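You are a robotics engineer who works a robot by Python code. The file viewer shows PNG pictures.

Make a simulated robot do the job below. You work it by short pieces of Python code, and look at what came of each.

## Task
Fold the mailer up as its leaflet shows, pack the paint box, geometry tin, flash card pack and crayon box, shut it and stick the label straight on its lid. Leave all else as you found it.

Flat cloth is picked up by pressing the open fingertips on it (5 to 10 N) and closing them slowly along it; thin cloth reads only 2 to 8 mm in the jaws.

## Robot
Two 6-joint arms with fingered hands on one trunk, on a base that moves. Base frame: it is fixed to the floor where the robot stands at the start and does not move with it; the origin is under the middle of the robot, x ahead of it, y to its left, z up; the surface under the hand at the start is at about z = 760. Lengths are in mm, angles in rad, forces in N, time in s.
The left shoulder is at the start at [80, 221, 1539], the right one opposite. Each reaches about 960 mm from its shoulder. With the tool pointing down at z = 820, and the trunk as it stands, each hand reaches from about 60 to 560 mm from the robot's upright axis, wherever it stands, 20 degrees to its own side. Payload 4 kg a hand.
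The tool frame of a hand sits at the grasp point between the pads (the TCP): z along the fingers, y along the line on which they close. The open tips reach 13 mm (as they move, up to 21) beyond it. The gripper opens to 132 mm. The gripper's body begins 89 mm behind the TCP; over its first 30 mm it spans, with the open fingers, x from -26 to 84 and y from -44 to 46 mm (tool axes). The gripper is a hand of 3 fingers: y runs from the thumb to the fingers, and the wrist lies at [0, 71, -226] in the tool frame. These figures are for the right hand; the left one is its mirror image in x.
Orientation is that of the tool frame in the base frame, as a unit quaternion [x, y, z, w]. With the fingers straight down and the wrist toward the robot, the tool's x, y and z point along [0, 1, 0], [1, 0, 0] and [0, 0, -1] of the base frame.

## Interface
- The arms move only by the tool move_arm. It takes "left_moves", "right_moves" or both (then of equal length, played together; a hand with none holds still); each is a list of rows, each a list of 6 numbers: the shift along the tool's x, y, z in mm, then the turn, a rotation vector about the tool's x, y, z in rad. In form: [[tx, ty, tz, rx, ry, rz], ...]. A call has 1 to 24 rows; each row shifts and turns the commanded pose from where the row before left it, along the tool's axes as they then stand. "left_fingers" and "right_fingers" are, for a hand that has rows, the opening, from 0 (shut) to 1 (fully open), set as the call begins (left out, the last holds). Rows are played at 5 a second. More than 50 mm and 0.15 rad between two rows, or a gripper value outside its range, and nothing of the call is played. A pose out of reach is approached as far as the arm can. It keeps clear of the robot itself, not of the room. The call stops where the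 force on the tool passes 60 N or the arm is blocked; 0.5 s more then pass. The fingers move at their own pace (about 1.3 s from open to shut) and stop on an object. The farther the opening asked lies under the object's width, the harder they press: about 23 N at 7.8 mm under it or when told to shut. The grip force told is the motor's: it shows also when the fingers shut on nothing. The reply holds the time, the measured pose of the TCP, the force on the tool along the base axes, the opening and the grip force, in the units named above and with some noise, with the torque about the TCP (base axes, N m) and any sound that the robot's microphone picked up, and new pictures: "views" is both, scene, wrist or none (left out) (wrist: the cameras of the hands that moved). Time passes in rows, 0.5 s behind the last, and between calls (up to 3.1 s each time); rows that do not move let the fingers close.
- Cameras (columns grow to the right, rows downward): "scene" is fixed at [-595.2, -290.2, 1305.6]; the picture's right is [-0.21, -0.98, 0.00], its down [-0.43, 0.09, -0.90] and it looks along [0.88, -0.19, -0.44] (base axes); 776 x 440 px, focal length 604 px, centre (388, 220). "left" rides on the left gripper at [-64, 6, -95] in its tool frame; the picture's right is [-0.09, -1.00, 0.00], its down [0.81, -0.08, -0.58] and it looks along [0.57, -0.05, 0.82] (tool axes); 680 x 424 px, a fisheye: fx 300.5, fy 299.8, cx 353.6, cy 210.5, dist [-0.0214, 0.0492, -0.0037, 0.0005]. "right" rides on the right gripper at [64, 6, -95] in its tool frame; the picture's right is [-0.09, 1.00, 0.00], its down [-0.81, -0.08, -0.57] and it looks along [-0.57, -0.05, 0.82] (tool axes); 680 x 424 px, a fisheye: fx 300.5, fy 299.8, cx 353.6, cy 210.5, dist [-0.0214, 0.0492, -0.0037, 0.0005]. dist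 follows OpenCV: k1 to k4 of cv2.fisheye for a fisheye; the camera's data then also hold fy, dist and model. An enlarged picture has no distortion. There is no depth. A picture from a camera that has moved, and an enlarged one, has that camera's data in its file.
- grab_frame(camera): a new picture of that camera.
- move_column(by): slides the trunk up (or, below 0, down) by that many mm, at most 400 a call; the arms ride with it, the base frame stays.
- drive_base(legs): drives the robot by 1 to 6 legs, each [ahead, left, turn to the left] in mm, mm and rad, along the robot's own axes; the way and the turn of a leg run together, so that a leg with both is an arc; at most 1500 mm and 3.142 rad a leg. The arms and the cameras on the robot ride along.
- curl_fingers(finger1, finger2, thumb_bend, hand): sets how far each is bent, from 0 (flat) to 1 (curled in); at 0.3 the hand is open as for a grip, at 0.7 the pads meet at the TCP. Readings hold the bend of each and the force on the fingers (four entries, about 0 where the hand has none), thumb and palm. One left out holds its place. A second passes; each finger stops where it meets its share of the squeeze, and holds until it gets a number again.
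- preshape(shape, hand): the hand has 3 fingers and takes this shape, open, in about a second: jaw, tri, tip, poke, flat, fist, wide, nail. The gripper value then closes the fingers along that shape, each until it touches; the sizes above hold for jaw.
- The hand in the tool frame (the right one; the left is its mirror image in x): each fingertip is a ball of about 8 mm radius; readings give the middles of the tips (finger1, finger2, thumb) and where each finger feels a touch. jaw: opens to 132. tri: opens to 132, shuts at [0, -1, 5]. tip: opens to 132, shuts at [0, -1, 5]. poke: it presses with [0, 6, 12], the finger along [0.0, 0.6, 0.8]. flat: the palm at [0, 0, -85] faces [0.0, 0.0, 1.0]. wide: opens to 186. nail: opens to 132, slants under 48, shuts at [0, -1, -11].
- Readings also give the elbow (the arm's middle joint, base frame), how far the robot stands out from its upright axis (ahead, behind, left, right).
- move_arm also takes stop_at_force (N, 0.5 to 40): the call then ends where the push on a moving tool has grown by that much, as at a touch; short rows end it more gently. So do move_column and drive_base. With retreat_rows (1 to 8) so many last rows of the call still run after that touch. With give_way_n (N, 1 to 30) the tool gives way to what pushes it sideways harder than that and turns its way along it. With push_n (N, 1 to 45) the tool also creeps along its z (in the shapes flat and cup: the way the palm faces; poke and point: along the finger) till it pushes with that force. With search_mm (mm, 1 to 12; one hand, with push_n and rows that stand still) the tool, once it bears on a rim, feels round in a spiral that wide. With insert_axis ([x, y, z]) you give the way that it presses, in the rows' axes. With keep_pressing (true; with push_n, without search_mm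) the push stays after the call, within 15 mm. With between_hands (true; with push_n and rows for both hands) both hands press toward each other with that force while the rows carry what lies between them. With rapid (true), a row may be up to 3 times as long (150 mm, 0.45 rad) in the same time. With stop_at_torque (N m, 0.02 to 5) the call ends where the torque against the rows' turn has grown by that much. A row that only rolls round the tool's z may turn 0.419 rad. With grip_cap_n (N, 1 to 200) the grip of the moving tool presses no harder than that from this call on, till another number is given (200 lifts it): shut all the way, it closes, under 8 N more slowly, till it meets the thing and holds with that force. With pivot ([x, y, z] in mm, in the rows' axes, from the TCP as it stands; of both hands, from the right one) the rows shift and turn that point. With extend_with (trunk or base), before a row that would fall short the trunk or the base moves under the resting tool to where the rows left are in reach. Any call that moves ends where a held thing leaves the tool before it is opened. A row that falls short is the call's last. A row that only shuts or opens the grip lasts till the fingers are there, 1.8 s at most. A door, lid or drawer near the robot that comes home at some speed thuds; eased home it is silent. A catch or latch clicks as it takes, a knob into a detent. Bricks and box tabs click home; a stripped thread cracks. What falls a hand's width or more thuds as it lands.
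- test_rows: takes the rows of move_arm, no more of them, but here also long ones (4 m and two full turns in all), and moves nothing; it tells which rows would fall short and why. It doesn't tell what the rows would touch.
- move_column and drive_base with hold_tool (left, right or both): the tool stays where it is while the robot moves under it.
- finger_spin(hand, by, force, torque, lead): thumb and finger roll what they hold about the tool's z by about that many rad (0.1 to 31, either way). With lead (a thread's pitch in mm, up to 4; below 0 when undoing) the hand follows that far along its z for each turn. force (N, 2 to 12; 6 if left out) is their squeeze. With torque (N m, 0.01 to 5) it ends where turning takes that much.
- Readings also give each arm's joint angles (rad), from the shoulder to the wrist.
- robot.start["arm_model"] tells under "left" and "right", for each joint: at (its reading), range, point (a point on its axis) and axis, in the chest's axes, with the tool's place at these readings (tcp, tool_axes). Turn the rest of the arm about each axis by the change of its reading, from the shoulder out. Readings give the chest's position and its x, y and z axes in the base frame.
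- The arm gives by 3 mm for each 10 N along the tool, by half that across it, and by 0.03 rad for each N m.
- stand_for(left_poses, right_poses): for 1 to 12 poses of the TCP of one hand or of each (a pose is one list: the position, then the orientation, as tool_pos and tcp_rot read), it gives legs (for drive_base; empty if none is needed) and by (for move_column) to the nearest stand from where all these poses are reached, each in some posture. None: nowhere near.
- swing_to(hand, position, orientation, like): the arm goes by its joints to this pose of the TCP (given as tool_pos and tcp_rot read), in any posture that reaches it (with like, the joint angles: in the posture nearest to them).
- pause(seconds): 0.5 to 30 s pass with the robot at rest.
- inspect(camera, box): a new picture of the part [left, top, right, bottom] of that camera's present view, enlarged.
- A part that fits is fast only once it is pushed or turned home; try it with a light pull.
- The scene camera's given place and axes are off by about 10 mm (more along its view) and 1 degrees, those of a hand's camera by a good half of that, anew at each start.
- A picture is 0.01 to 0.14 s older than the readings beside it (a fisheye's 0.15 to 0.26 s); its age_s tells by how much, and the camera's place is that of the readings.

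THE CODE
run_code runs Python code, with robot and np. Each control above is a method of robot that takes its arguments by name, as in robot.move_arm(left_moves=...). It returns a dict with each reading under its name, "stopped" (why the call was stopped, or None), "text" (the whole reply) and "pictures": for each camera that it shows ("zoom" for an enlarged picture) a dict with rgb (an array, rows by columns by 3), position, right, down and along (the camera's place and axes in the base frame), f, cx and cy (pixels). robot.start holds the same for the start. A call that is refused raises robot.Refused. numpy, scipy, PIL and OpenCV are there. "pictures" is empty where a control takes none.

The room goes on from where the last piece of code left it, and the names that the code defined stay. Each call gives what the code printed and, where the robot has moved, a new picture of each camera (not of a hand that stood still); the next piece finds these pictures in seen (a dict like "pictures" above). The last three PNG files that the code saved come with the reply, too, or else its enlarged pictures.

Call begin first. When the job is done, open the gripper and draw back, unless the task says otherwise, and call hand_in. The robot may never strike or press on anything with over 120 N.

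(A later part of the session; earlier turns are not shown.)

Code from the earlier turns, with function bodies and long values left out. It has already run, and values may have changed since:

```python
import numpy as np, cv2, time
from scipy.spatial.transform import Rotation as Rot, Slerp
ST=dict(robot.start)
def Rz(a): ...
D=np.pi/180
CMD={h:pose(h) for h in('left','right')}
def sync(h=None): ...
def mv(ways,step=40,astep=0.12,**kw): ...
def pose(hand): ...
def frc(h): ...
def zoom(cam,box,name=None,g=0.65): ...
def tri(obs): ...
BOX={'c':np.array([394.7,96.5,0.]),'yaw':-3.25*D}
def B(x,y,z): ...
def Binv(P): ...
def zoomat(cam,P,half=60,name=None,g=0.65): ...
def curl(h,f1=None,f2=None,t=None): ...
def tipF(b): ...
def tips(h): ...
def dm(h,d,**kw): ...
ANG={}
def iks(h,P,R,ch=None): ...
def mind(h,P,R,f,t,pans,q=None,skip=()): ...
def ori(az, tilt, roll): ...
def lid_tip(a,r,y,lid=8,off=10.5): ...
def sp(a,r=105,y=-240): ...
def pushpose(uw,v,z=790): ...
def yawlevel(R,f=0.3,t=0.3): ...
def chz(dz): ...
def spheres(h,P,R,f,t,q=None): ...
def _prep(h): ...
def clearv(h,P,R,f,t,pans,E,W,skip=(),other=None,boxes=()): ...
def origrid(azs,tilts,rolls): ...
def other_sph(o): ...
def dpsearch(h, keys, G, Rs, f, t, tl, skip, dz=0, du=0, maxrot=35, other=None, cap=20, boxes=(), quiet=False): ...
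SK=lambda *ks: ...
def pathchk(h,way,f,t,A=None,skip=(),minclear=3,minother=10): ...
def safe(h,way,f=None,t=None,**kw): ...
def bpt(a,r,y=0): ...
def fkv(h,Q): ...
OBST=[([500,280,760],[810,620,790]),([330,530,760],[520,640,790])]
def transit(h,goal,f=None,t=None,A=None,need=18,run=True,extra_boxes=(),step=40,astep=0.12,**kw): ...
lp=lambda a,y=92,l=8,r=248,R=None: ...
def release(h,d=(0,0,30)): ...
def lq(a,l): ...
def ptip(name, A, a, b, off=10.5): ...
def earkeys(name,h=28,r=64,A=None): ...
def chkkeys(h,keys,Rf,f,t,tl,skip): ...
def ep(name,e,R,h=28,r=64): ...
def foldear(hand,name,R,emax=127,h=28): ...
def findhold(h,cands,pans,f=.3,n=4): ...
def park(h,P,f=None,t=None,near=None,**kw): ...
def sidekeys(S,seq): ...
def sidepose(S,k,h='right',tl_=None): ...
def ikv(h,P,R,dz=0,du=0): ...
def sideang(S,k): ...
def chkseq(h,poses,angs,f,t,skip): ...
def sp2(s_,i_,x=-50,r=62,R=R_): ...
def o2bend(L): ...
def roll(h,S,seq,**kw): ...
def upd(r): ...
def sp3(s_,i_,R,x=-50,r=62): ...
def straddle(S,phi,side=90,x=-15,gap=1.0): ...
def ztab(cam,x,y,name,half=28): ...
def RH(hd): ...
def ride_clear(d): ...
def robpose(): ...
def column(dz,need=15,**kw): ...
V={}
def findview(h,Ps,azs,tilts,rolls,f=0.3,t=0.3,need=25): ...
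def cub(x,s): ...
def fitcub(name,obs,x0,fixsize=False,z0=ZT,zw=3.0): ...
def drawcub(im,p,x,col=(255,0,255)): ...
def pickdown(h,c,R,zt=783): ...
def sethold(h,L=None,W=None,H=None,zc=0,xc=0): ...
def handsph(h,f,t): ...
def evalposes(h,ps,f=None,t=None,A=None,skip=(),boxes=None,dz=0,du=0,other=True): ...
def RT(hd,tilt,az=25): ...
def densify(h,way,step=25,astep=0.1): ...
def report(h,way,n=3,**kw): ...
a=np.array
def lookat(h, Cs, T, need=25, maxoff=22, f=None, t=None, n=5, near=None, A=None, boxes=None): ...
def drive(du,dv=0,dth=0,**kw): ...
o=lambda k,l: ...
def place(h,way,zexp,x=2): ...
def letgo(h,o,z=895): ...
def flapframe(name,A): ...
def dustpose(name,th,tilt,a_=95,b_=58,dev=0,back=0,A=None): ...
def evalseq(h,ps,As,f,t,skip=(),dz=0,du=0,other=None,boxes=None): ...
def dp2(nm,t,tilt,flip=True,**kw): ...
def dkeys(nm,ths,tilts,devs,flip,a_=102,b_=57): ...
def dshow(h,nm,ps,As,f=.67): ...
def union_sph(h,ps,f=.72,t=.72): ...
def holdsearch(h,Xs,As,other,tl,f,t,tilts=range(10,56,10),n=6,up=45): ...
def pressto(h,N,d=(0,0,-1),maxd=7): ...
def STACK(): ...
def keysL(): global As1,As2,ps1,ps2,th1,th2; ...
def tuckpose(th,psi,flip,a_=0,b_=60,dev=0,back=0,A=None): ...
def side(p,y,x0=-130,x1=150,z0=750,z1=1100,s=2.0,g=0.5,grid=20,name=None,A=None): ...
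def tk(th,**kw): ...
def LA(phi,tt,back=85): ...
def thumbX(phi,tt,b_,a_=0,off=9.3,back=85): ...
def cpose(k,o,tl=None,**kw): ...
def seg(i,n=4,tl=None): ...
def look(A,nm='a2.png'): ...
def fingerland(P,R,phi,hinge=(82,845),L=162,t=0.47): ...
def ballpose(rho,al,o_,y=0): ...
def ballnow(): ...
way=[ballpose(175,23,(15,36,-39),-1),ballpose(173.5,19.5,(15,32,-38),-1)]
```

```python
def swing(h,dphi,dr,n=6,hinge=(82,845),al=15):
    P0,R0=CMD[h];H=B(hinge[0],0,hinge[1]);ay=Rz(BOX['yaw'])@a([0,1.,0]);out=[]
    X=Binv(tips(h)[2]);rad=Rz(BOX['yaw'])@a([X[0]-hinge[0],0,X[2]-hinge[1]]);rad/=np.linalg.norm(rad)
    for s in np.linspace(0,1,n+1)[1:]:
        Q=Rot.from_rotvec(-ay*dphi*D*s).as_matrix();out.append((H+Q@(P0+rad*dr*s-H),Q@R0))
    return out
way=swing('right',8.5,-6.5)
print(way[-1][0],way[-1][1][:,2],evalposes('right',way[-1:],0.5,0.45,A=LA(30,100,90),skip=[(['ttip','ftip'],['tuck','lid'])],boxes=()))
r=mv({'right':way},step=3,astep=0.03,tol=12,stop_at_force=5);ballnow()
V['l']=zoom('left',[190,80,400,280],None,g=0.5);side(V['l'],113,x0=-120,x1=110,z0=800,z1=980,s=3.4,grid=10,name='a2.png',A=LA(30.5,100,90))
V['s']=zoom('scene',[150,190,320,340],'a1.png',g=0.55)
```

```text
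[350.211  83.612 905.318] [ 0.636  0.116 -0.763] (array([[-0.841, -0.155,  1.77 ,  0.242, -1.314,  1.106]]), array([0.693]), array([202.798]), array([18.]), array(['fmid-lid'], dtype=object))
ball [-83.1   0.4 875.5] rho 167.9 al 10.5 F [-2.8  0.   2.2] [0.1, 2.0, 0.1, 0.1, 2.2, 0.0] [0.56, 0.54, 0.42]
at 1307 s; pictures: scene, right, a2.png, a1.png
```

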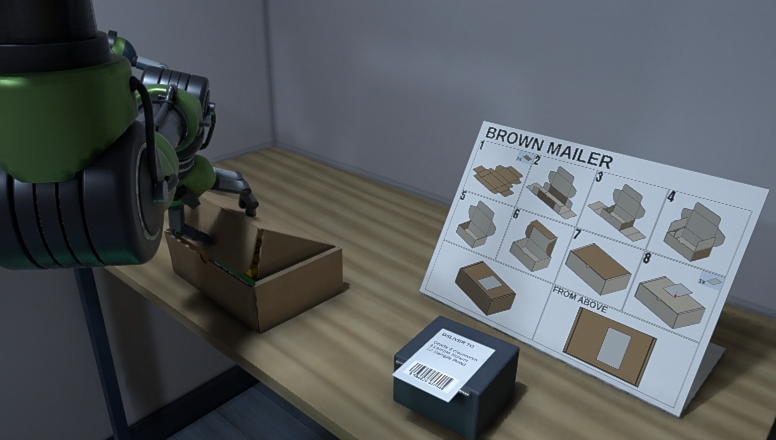

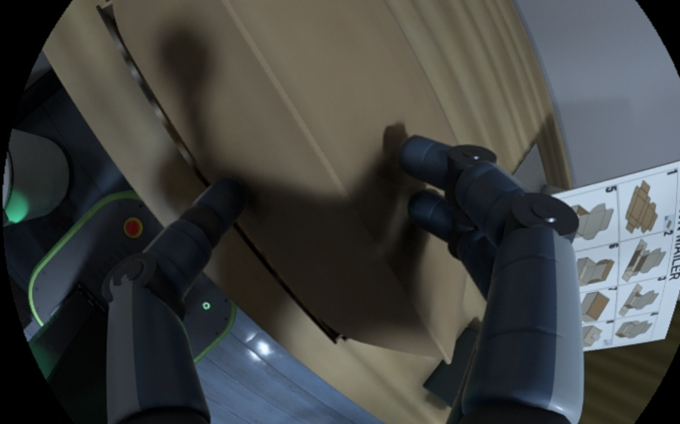

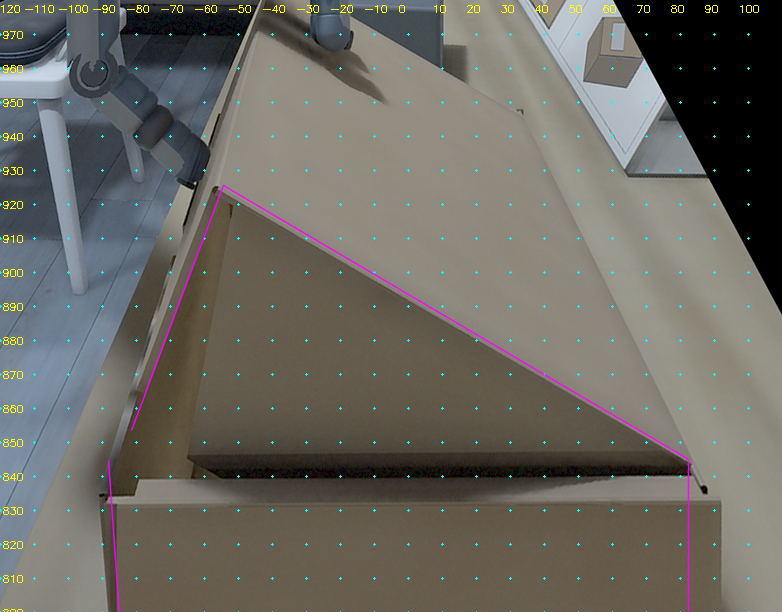

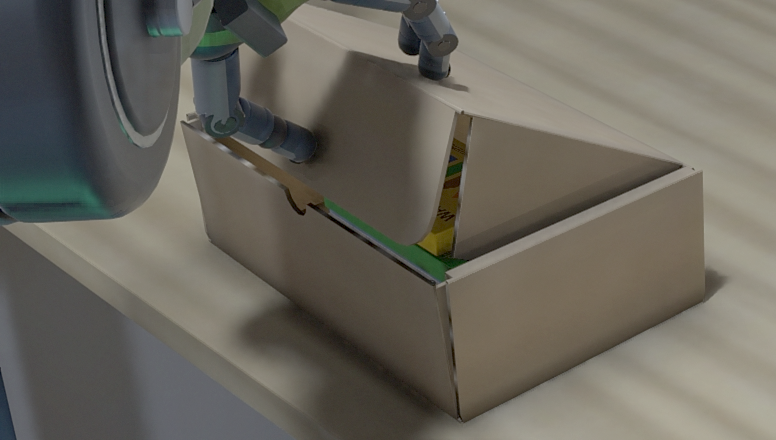

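```python
V['s']=zoom('scene',[195,235,275,305],'a1.png',g=0.5)
V['l']=zoomat('left',B(-85,60,850),45,'a2.png',g=0.45)
V['r']=zoomat('right',B(-85,50,850),80,'a3.png',g=0.45)
print(Binv(V['l']['position']),Binv(V['s']['position']),Binv(V['r']['position']))
```

```text
[ -18.759  372.842 1055.517] [-489.333 -771.967 1305.946] [ -89.169   15.653 1005.953]
at 1307 s; pictures: a1.png, a2.png, a3.png
```

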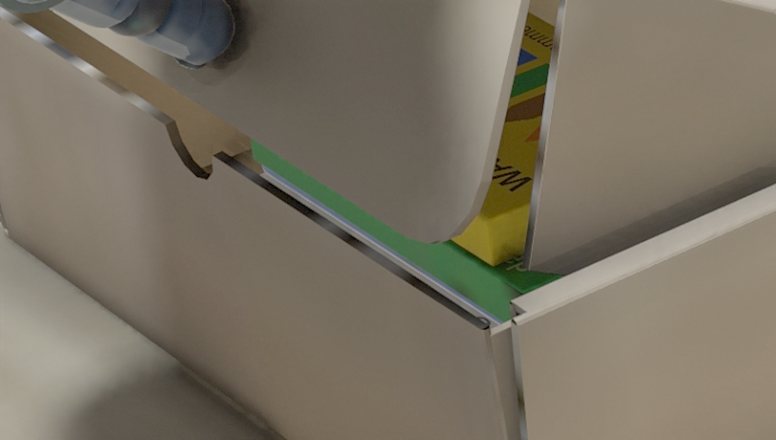

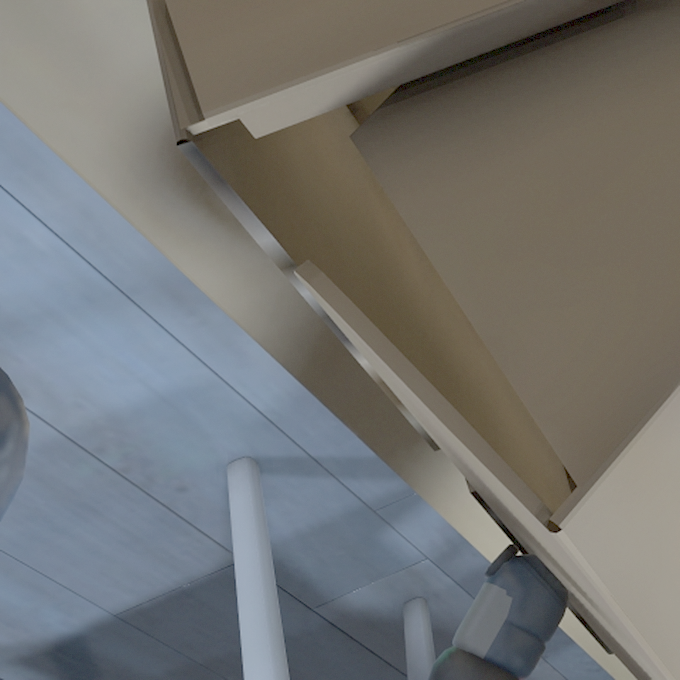

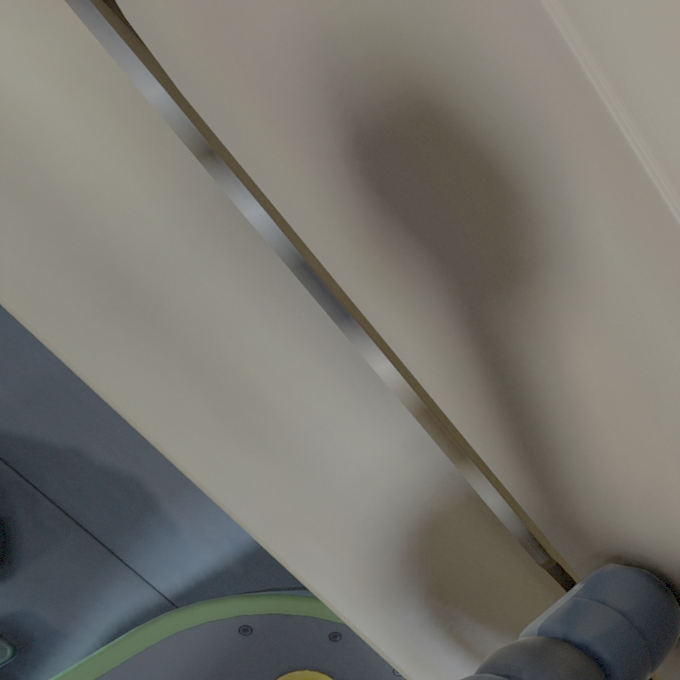

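```python
way=swing('right',0.6,-1.2,n=2);r=mv({'right':way},step=3,astep=0.03,tol=12);ballnow()
V['r']=zoom('right',[200,200,400,400],'a3.png',g=0.45)
way=swing('right',5.0,0,n=8);r=mv({'right':way},step=3,astep=0.03,tol=12,stop_at_force=3);ballnow()
V['s']=zoom('scene',[160,215,300,325],'a1.png',g=0.5)
V['l']=zoomat('left',B(-85,60,850),45,'a2.png',g=0.45)
```

```text
ball [-82.3  -1.4 873.9] rho 166.8 al 10.0 F [-2.8  0.3  2.8] [0.0, 2.1, 0.0, 0.1, 2.6, 0.0] [0.56, 0.54, 0.42]
ball [-83.9  -2.1 859.4] rho 166.6 al 5.0 F [-1.7  0.4  0.9] [0.1, 1.9, 0.0, 0.0, 1.8, 0.0] [0.56, 0.54, 0.42]
at 1309 s; pictures: scene, right, a3.png, a1.png, a2.png
```

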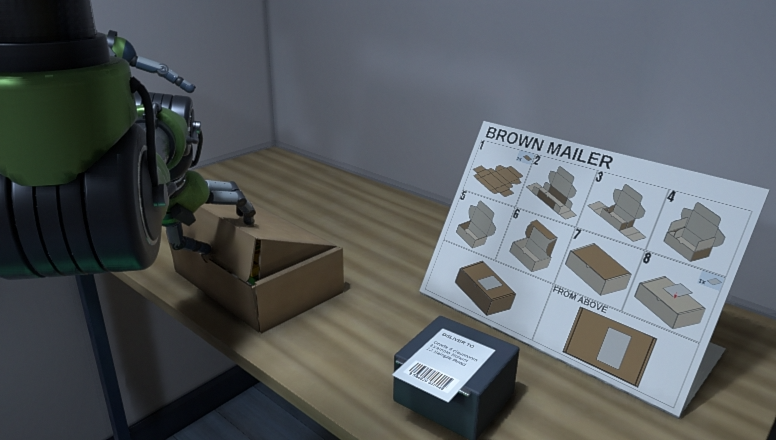

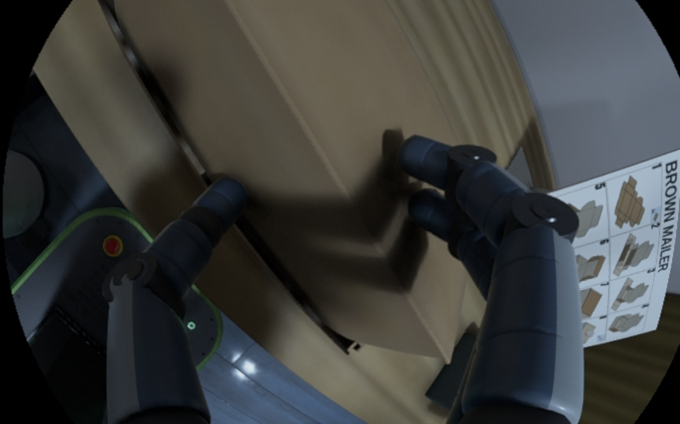

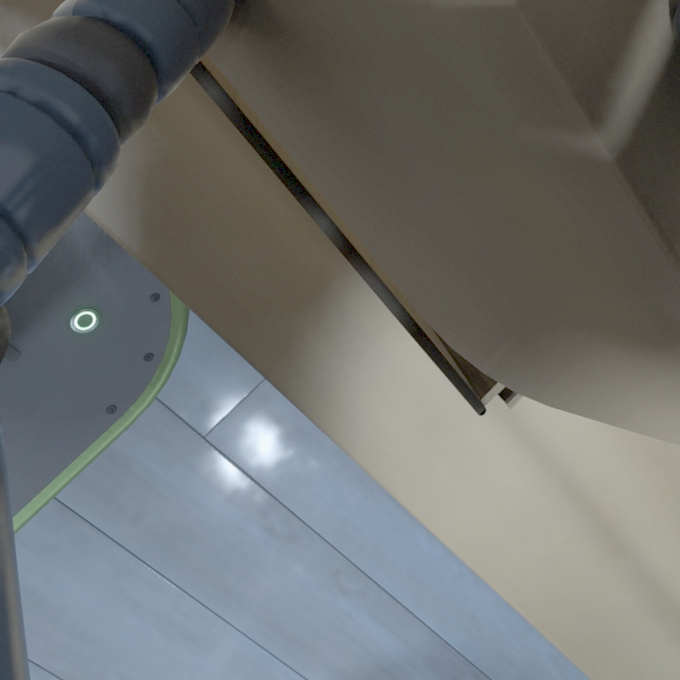

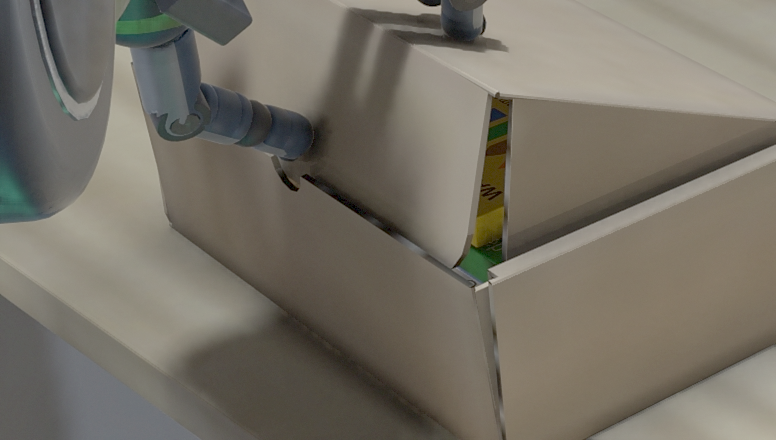

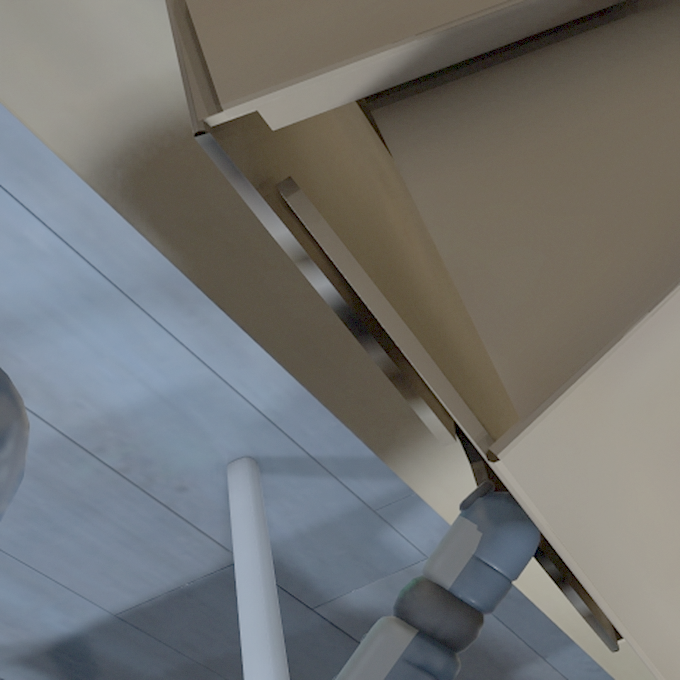

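```python
way=swing('right',1.2,0.5,n=3);r=mv({'right':way},step=3,astep=0.03,tol=12,stop_at_force=3);ballnow()
def rollabout(h,X,ang,n=8,d=(0,0,0)):
    P0,R0=CMD[h];ay=Rz(BOX['yaw'])@a([0,1.,0]);out=[]
    for s in np.linspace(0,1,n+1)[1:]:
        Q=Rot.from_rotvec(ay*ang*D*s).as_matrix();out.append((X+Q@(P0-X)+s*a(d,float),Q@R0))
    return out
X=tips('right')[1];print('finger',Binv(X).round(1))
way=rollabout('right',X,14,d=(0,0,-1.5))
print(Binv(way[-1][0]+way[-1][1]@a(ST['right_fingertips'][2])).round(1),evalposes('right',way[-1:],0.5,0.45,A=LA(23,100,90),skip=[(['ttip','ftip'],['tuck','lid'])],boxes=()))
r=mv({'right':way},step=3,astep=0.03,tol=12);ballnow()
curl('right',t=0.25);upd(robot.pause(seconds=1));ballnow();print([Binv(t).round(1) for t in tips('right')])
V['s']=zoom('scene',[160,215,360,345],'a1.png',g=0.5)
V['l']=zoom('left',[190,80,400,280],None,g=0.5);side(V['l'],113,x0=-120,x1=110,z0=800,z1=980,s=3.4,grid=10,name='a2.png',A=LA(23,100,90));
```

```text
ball [-83.9  -0.  855.3] rho 166.2 al 3.6 F [-0.5  0.3  1.7] [0.0, 2.2, 0.0, 0.0, 1.6, 0.0] [0.56, 0.54, 0.42]
finger [-31.3 -45.8 901.5]
[-95.   -0.8 868.4] (array([[-0.795, -0.119,  1.73 ,  0.343, -1.401,  1.087]]), array([0.606]), array([202.624]), array([16.73]), array(['ttip-front'], dtype=object))
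  ! stopped in row 5 (right hand): the held thing left the tool; the commanded pose is now the measured one
STOP: stopped in row 5 (right hand): the held thing left the tool; the commanded pose is now the measured one
ball [-84.4  -2.1 859.9] rho 167.1 al 5.1 F [-1.2  1.   1.2] [0.1, 0.1, 0.1, 0.1, 1.5, 0.0] [0.56, 0.49, 0.43]
ball [-101.5   10.3  842.5] rho 183.5 al -0.8 F [ 1.9 -0.8  0.6] [0.0, 1.6, 0.0, 0.1, 0.0, 0.0] [0.56, 0.5, 0.18]
[array([-29.8, -21.9, 908. ]), array([-29.1, -46.8, 905.3]), array([-101.5,   10.3,  842.5])]
at 1314 s; pictures: scene, right, a1.png, a2.png
```

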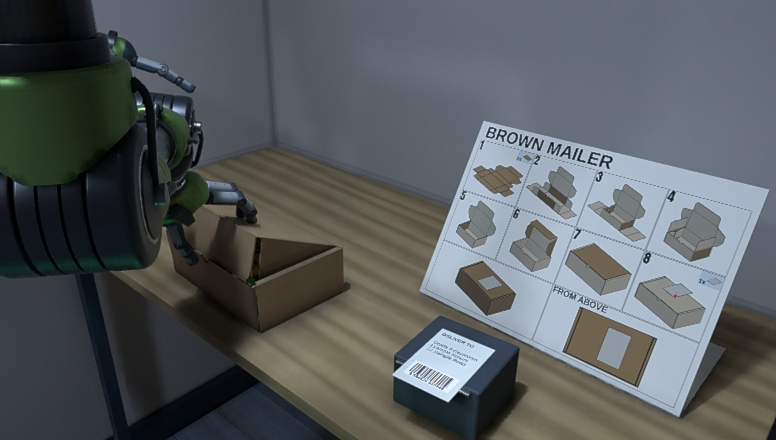

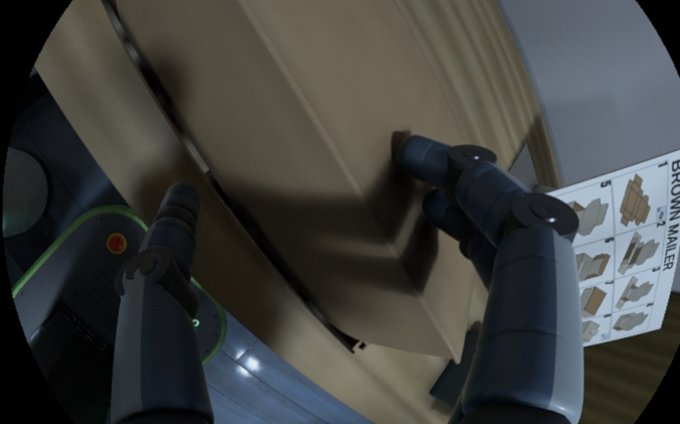

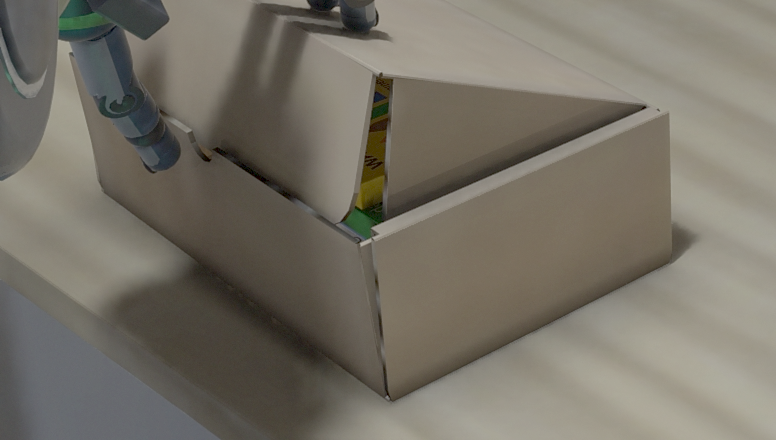

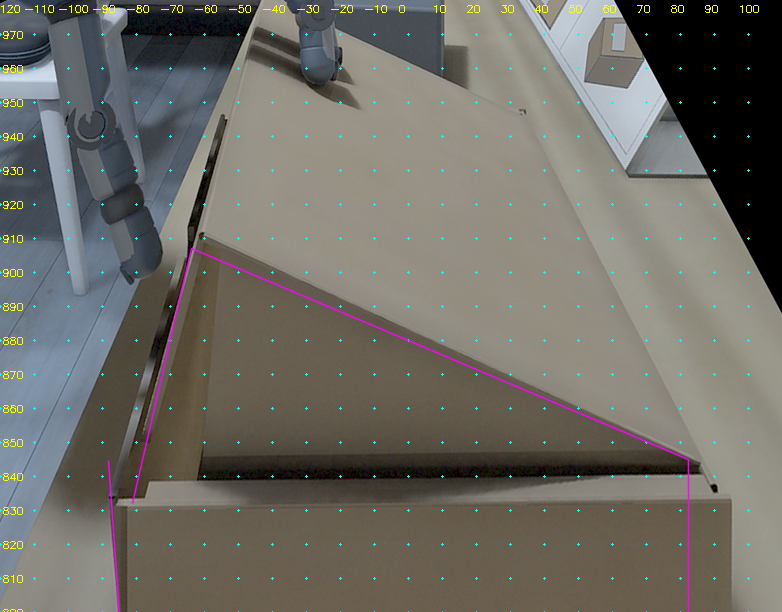

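```python
BOX['c']=B(2,0,0);sync('right')
def lidarc(h,fi,a1,n=10,hinge=(83,845)):
    X=Binv(tips(h)[fi]);rho=np.hypot(X[0]-hinge[0],X[2]-hinge[1]);a0=np.arctan2(X[2]-hinge[1],hinge[0]-X[0]);P0,R0=CMD[h]
    return [(P0+B(hinge[0]-rho*np.cos(t),X[1],hinge[1]+rho*np.sin(t))-B(*X),R0) for t in np.linspace(a0,a1*D,n+1)[1:]]
way=lidarc('right',1,14,8)
r=mv({'right':way},step=4,tol=12,stop_at_force=6);ballnow();print([Binv(t).round(1) for t in tips('right')])
V['s']=zoom('scene',[160,215,360,345],'a1.png',g=0.5)
V['l']=zoom('left',[190,80,400,280],None,g=0.5);side(V['l'],118,x0=-120,x1=110,z0=800,z1=980,s=3.4,grid=10,name='a2.png',A=LA(10,92,90));
```

```text
ball [-115.2   10.2  814. ] rho 199.6 al -8.9 F [ 0.8 -1.2  1.3] [0.0, 1.6, 0.1, 0.1, 0.0, 0.0] [0.56, 0.51, 0.18]
[array([-44.8, -21.4, 879.3]), array([-42.9, -46.8, 874.3]), array([-115.2,   10.2,  814. ])]
at 1317 s; pictures: scene, right, a1.png, a2.png
```

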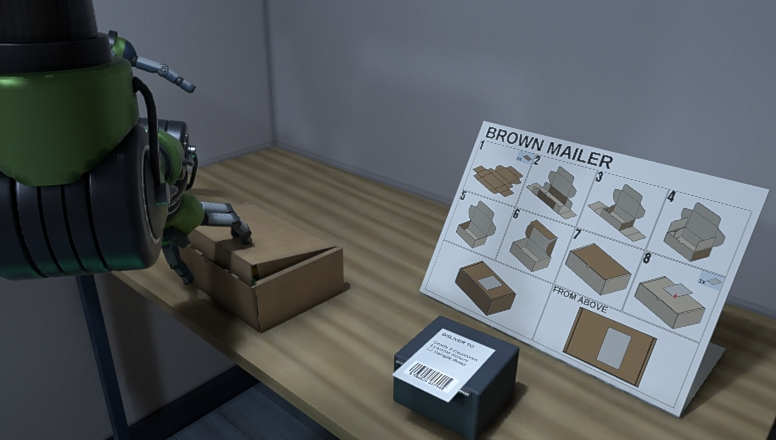

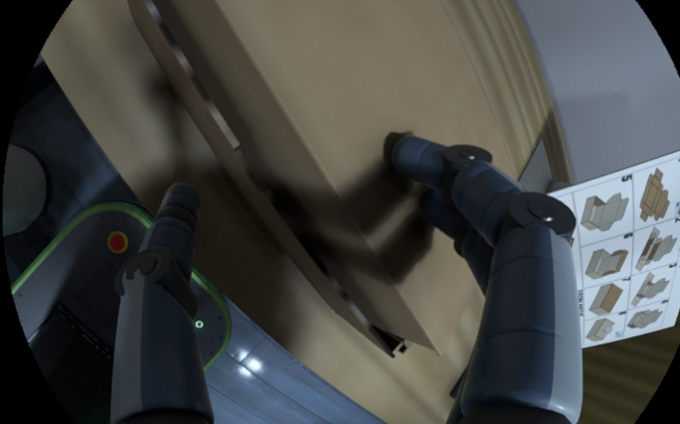

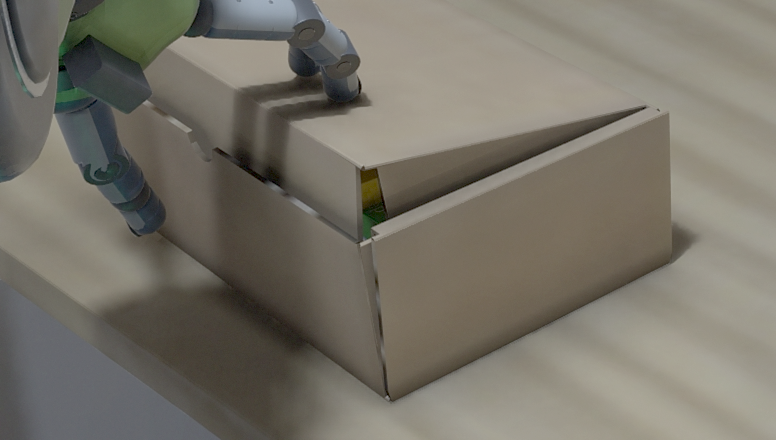

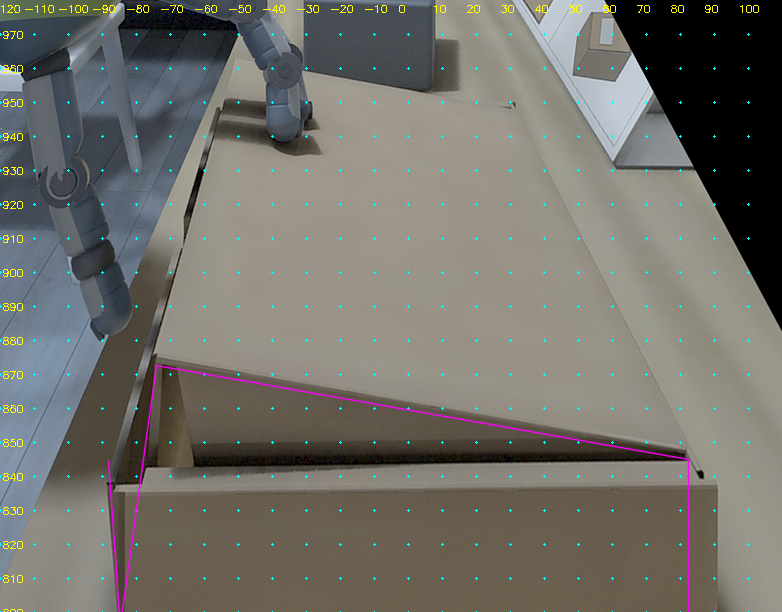

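```python
way=lidarc('right',1,5,6)
r=mv({'right':way},step=4,tol=12,stop_at_force=6);ballnow();print([Binv(t).round(1) for t in tips('right')])
for i in range(6):
    r=dm('right',[0,0,-2]);upd(robot.pause(seconds=0.5));print(Binv(tips('right')[1]).round(1),frc('right').round(1),ST['right_finger forces'],ST['right_bend'])
    if max(ST['right_finger forces'][:2])>4.5: break
V['s']=zoom('scene',[160,215,360,345],'a1.png',g=0.5)
V['l']=zoom('left',[190,80,400,280],None,g=0.5);side(V['l'],118,x0=-120,x1=110,z0=800,z1=980,s=3.4,grid=10,name='a2.png',A=LA(0,90,90));
```

```text
ball [-127.7   14.1  793.2] rho 216.0 al -13.9 F [0.5 0.  0.1] [0.0, 0.0, 0.0, 0.0, 0.0, 0.1] [0.56, 0.5, 0.24]
[array([-47.1, -21. , 860.9]), array([-45.4, -47.1, 858.2]), array([-127.7,   14.1,  793.2])]
[-45.1 -47.6 856.3] [-0.6  0.8  0.6] [0.0, 1.4, 0.1, 0.0, 0.1, 0.0] [0.56, 0.5, 0.27]
[-45.2 -47.4 855.1] [-0.3 -1.   1.9] [0.1, 1.3, 0.1, 0.1, 0.0, 0.0] [0.56, 0.5, 0.27]
[-44.9 -48.3 852.3] [-0.2  0.5  1.4] [0.1, 1.2, 0.1, 0.1, 0.1, 0.1] [0.56, 0.5, 0.27]
[-45.  -47.1 850.2] [-1.4 -0.7  3.8] [0.0, 3.9, 0.0, 0.1, 0.0, 0.0] [0.56, 0.5, 0.27]
[-43.9 -47.1 848.9] [-3.5 -1.2  7.2] [0.0, 7.0, 0.1, 0.1, 0.0, 0.0] [0.56, 0.49, 0.27]
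at 1325 s; pictures: scene, right, a1.png, a2.png
```

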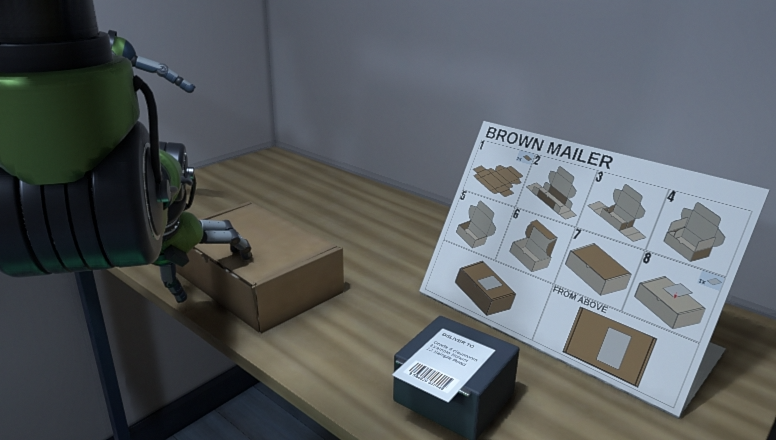

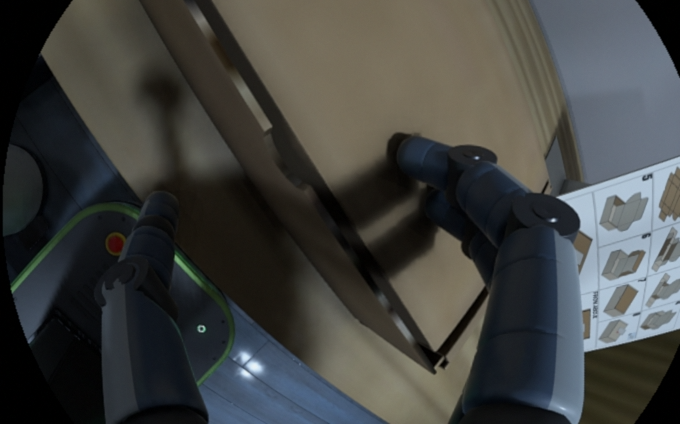

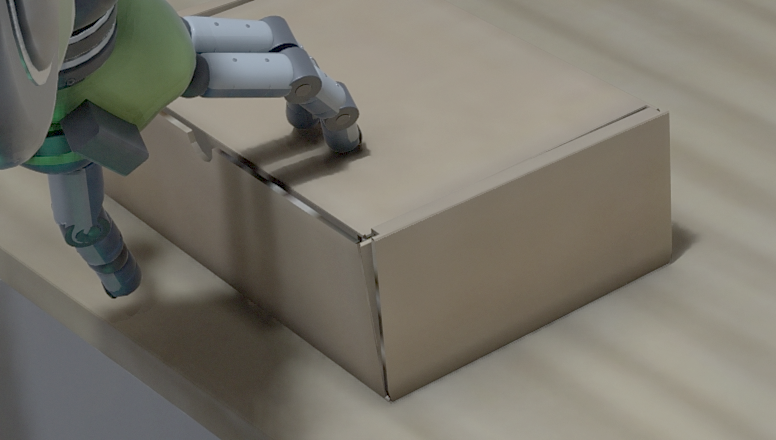

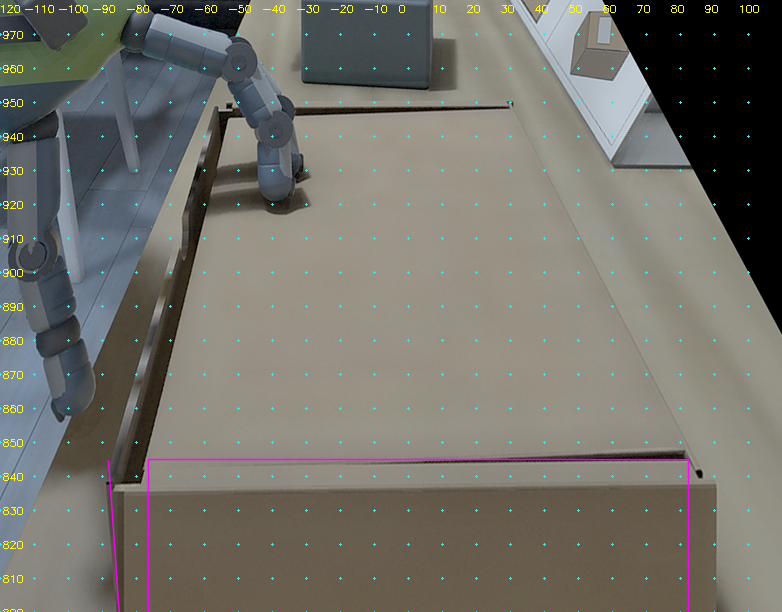

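```python
dm('right',[-0.5,0,1.0]);upd(robot.pause(seconds=20));print(frc('right'))
for i in range(5):
    r=dm('right',[0,0,3],step=1.5);print(Binv(tips('right')[1]).round(1),frc('right').round(1),ST['right_finger forces'])
dm('right',[-10,0,40],step=8);upd(robot.pause(seconds=5))
V['s']=zoom('scene',[160,195,360,345],'a1.png',g=0.5)
V['l']=zoom('left',[190,80,400,280],None,g=0.5);side(V['l'],118,x0=-120,x1=110,z0=800,z1=980,s=3.4,grid=10,name='a2.png',A=LA(0,90,90));
```

```text
[-0.965 -0.662  3.7  ]
[-44.8 -47.9 852.2] [ 0.  -0.5 -0.2] [0.0, 0.0, 0.1, 0.1, 0.1, 0.0]
[-44.7 -49.5 854.3] [0.  0.4 0.4] [0.0, 0.1, 0.1, 0.0, 0.0, 0.1]
[-43.7 -47.7 856.3] [-0.1 -0.5 -0.2] [0.1, 0.0, 0.0, 0.0, 0.0, 0.1]
[-45.3 -48.3 859.3] [-0.1  0.1  0.7] [0.0, 0.0, 0.0, 0.0, 0.1, 0.1]
[-44.6 -49.2 863. ] [ 0.4 -0.8  0.2] [0.0, 0.0, 0.0, 0.0, 0.0, 0.0]
at 1356 s; pictures: scene, right, a1.png, a2.png
```

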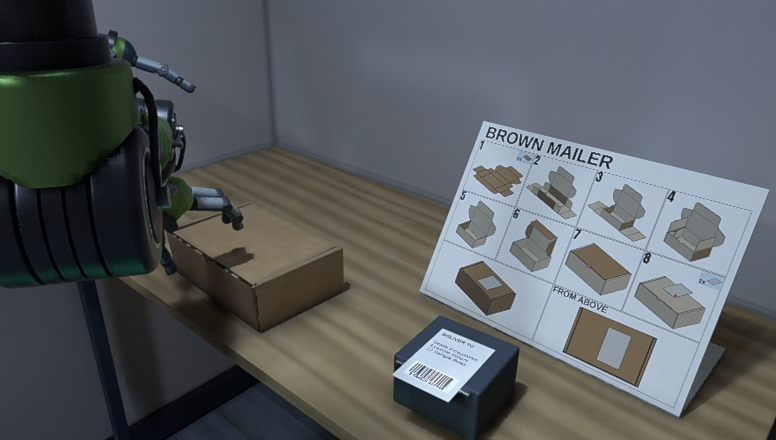

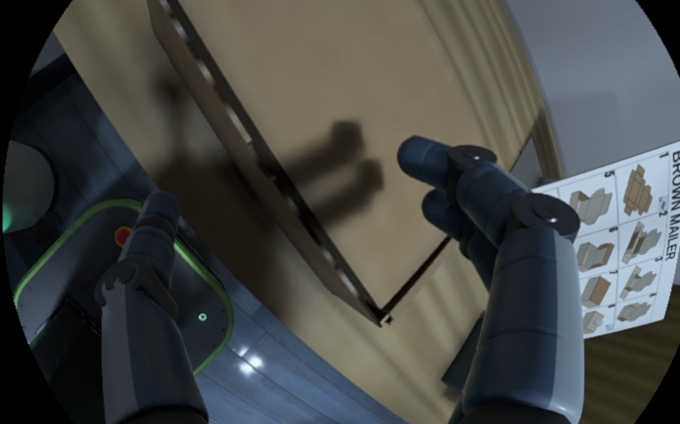

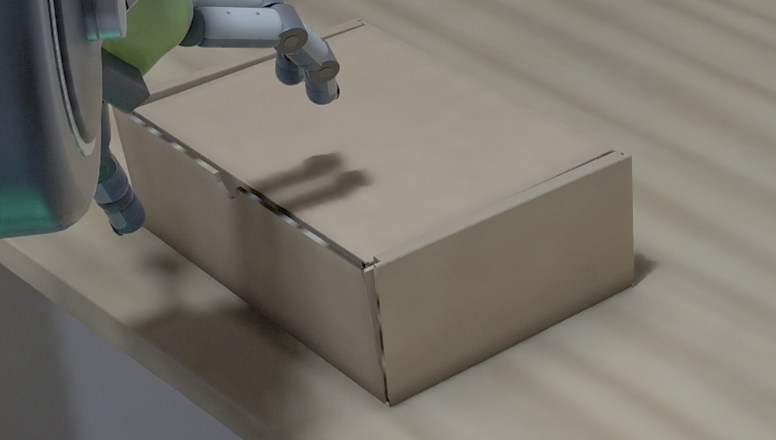

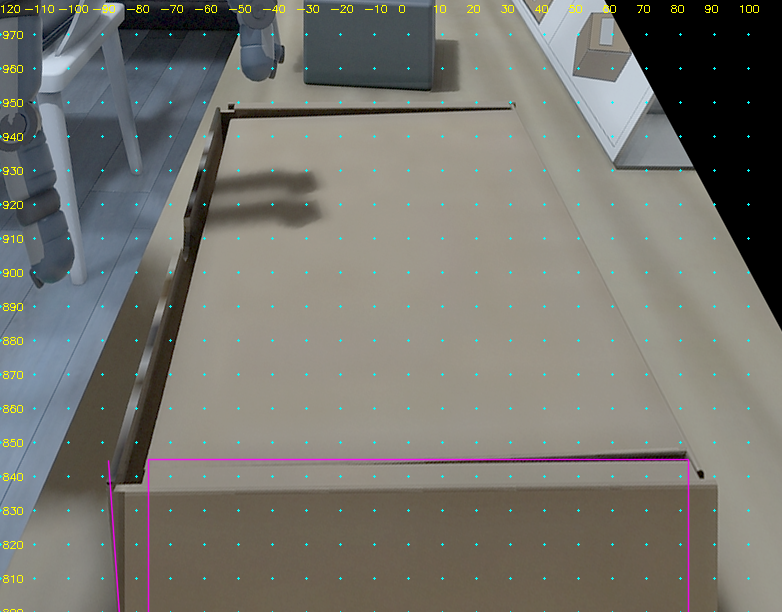

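```python
ANG.update(back=90,lid=92,tuck=86,dustL=92,dustR=92,front=87);OBST[:]=[]
safe('right',[(CMD['right'][0]+[-20,-20,70],CMD['right'][1])])
V['sl']=zoom('scene',[380,305,530,440],'a1.png',g=0.6)
L=lookat('right',[(330,-320,1010),(350,-320,1030),(300,-320,1000)],(375,-320,835),need=30,maxoff=15,f=0.3,t=0.3)
```

```text
right OK clear (43.8, 'ttip', 'front', '1/6') other (121, 'wrist', 'arm') elbow 213 margin 0.54 err 0 ok
2.77 [ 381. -318.  918.] (-45, 20, 165) 35 0.67 149 [-0.05 -0.33  1.9  -0.98 -1.14 -1.73]
2.86 [ 375. -323.  913.] (-45, 10, 150) 42 0.65 163 [ 0.03 -0.24  1.88 -0.81 -1.36 -1.73]
2.86 [ 371. -326.  910.] (-60, 10, 165) 39 0.62 167 [ 0.02 -0.23  1.85 -0.84 -1.39 -1.75]
2.86 [ 367. -310.  907.] (-60, 10, -180) 36 0.67 155 [-0.01 -0.29  1.89 -0.8  -1.24 -1.92]
2.87 [ 370. -307.  910.] (-45, 10, 165) 39 0.65 151 [ 0.   -0.3   1.91 -0.78 -1.2  -1.91]
at 1358 s; pictures: scene, right, a1.png
```

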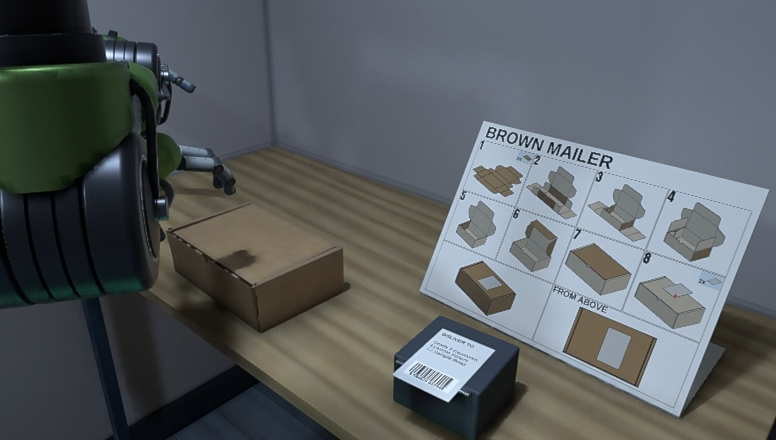

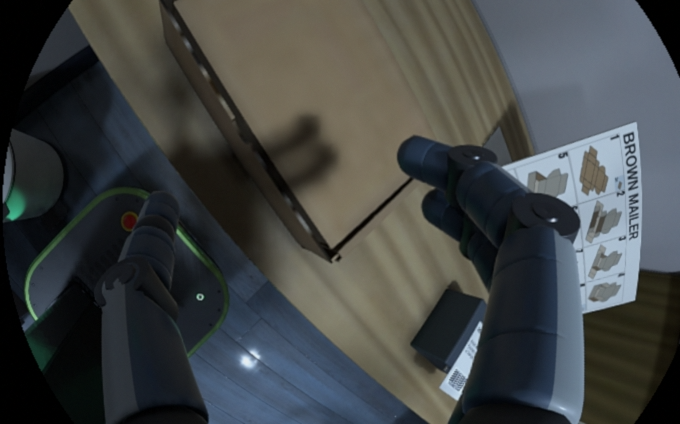

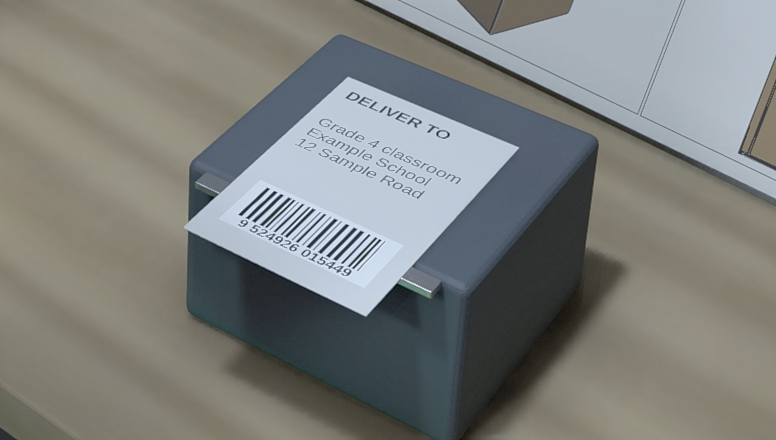

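```python
pts={'FL(near-left)':[(V['sl'],184,226),(V['l2'],571,393),(V['b1'],121,481)],
'FR':[(V['sl'],366,317),(V['l2'],531,165),(V['b1'],142,533)],
'BL':[(V['sl'],348,77),(V['l2'],199,479),(V['b1'],319,479)],
'BR':[(V['sl'],519,147),(V['l2'],205,192),(V['b1'],320,531)],
'barL_front':[(V['sl'],195,184),(V['l2'],511,452),(V['b1'],160,466)],
'barR_front':[(V['sl'],432,291),(V['l2'],466,139)],
'dispFL':[(V['sl'],190,163),(V['l2'],487,497),(V['b1'],174,457)],
'dispFR':[(V['sl'],464,293),(V['l2'],441,118)],
'dispBL':[(V['sl'],340,34),(V['l2'],73,606),(V['b1'],366,457)],
'dispBR':[(V['sl'],599,137),(V['l2'],110,137),(V['b1'],362,538)]}
LP={}
for k,ob in pts.items():
    LP[k],e=tri(ob);print(k,LP[k].round(1),e)
ks=list(LP)
print('len',np.linalg.norm(LP[ks[0]]-LP['BL']),np.linalg.norm(LP['FR']-LP['BR']),'wid',np.linalg.norm(LP[ks[0]]-LP['FR']),np.linalg.norm(LP['BL']-LP['BR']))
d=LP['BL']+LP['BR']-LP[ks[0]]-LP['FR'];print('yaw',np.degrees(np.arctan2(d[1],d[0])))
V['lf']=zoom('scene',[545,290,675,400],'a1.png',g=0.7)
V['lf8']=zoom('scene',[625,260,735,345],'a2.png',g=0.7)
```

```text
FL(near-left) [ 312.9 -283.4  838.5] [7.9, 9.5, 1.1]
FR [ 319.4 -359.8  838.7] [8.3, 8.3, 2.6]
BL [ 426.2 -272.4  838.3] [6.2, 10.7, 2.2]
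BR [ 433.3 -348.6  838.9] [5.9, 8.2, 2.9]
barL_front [ 335.2 -269.   836.2] [7.8, 10.4, 0.3]
barR_front [ 345.1 -368.9  836.9] [7.7, 7.1]
dispFL [ 343.7 -258.7  835.5] [8.6, 11.8, 0.5]
dispFR [ 353.8 -376.9  835. ] [6.4, 5.9]
dispBL [ 451.5 -249.4  835.5] [5.8, 12.4, 1.8]
dispBR [ 463.  -366.4  836.3] [5.9, 8.3, 3.6]
len 113.85863752969458 114.4596337410039 wid 76.7202625206702 76.51833542540149
yaw 5.58006444515167
at 1358 s; pictures: a1.png, a2.png
```

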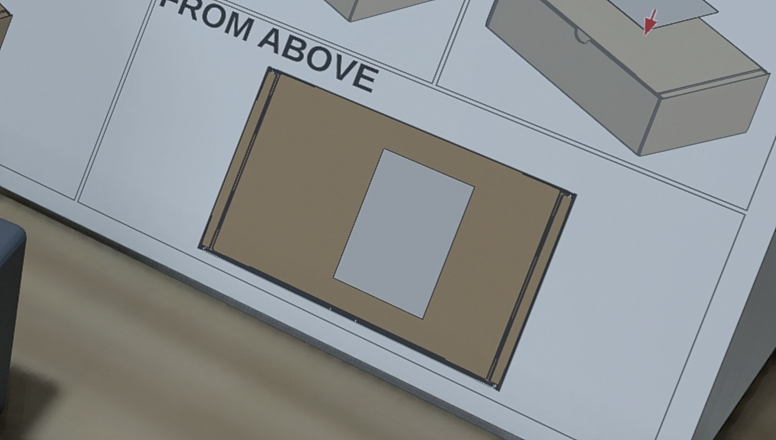

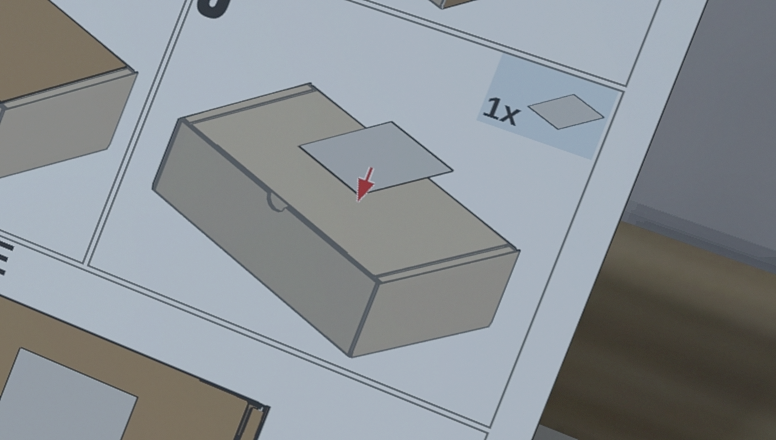

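```python
Hm=cv2.getPerspectiveTransform(np.float32([(269,68),(577,196),(499,390),(198,247)]),np.float32([(84,130),(84,-130),(-84,-130),(-84,130)]))
pp=cv2.perspectiveTransform(np.float32([[(384,149),(475,187),(423,319),(333,277),(332,309),(356,321)]]),Hm)[0];print(pp.round(1),pp[:4].mean(0))
V['lg']=zoom('scene',[445,255,535,325],'a1.png',g=0.7)
```

```text
[[ 58.2  18.1]
 [ 58.7 -58. ]
 [-58.  -58.6]
 [-57.9  18.1]
 [-82.7   9.4]
 [-83.2 -11.5]] [  0.262 -20.09 ]
at 1358 s; pictures: a1.png
```

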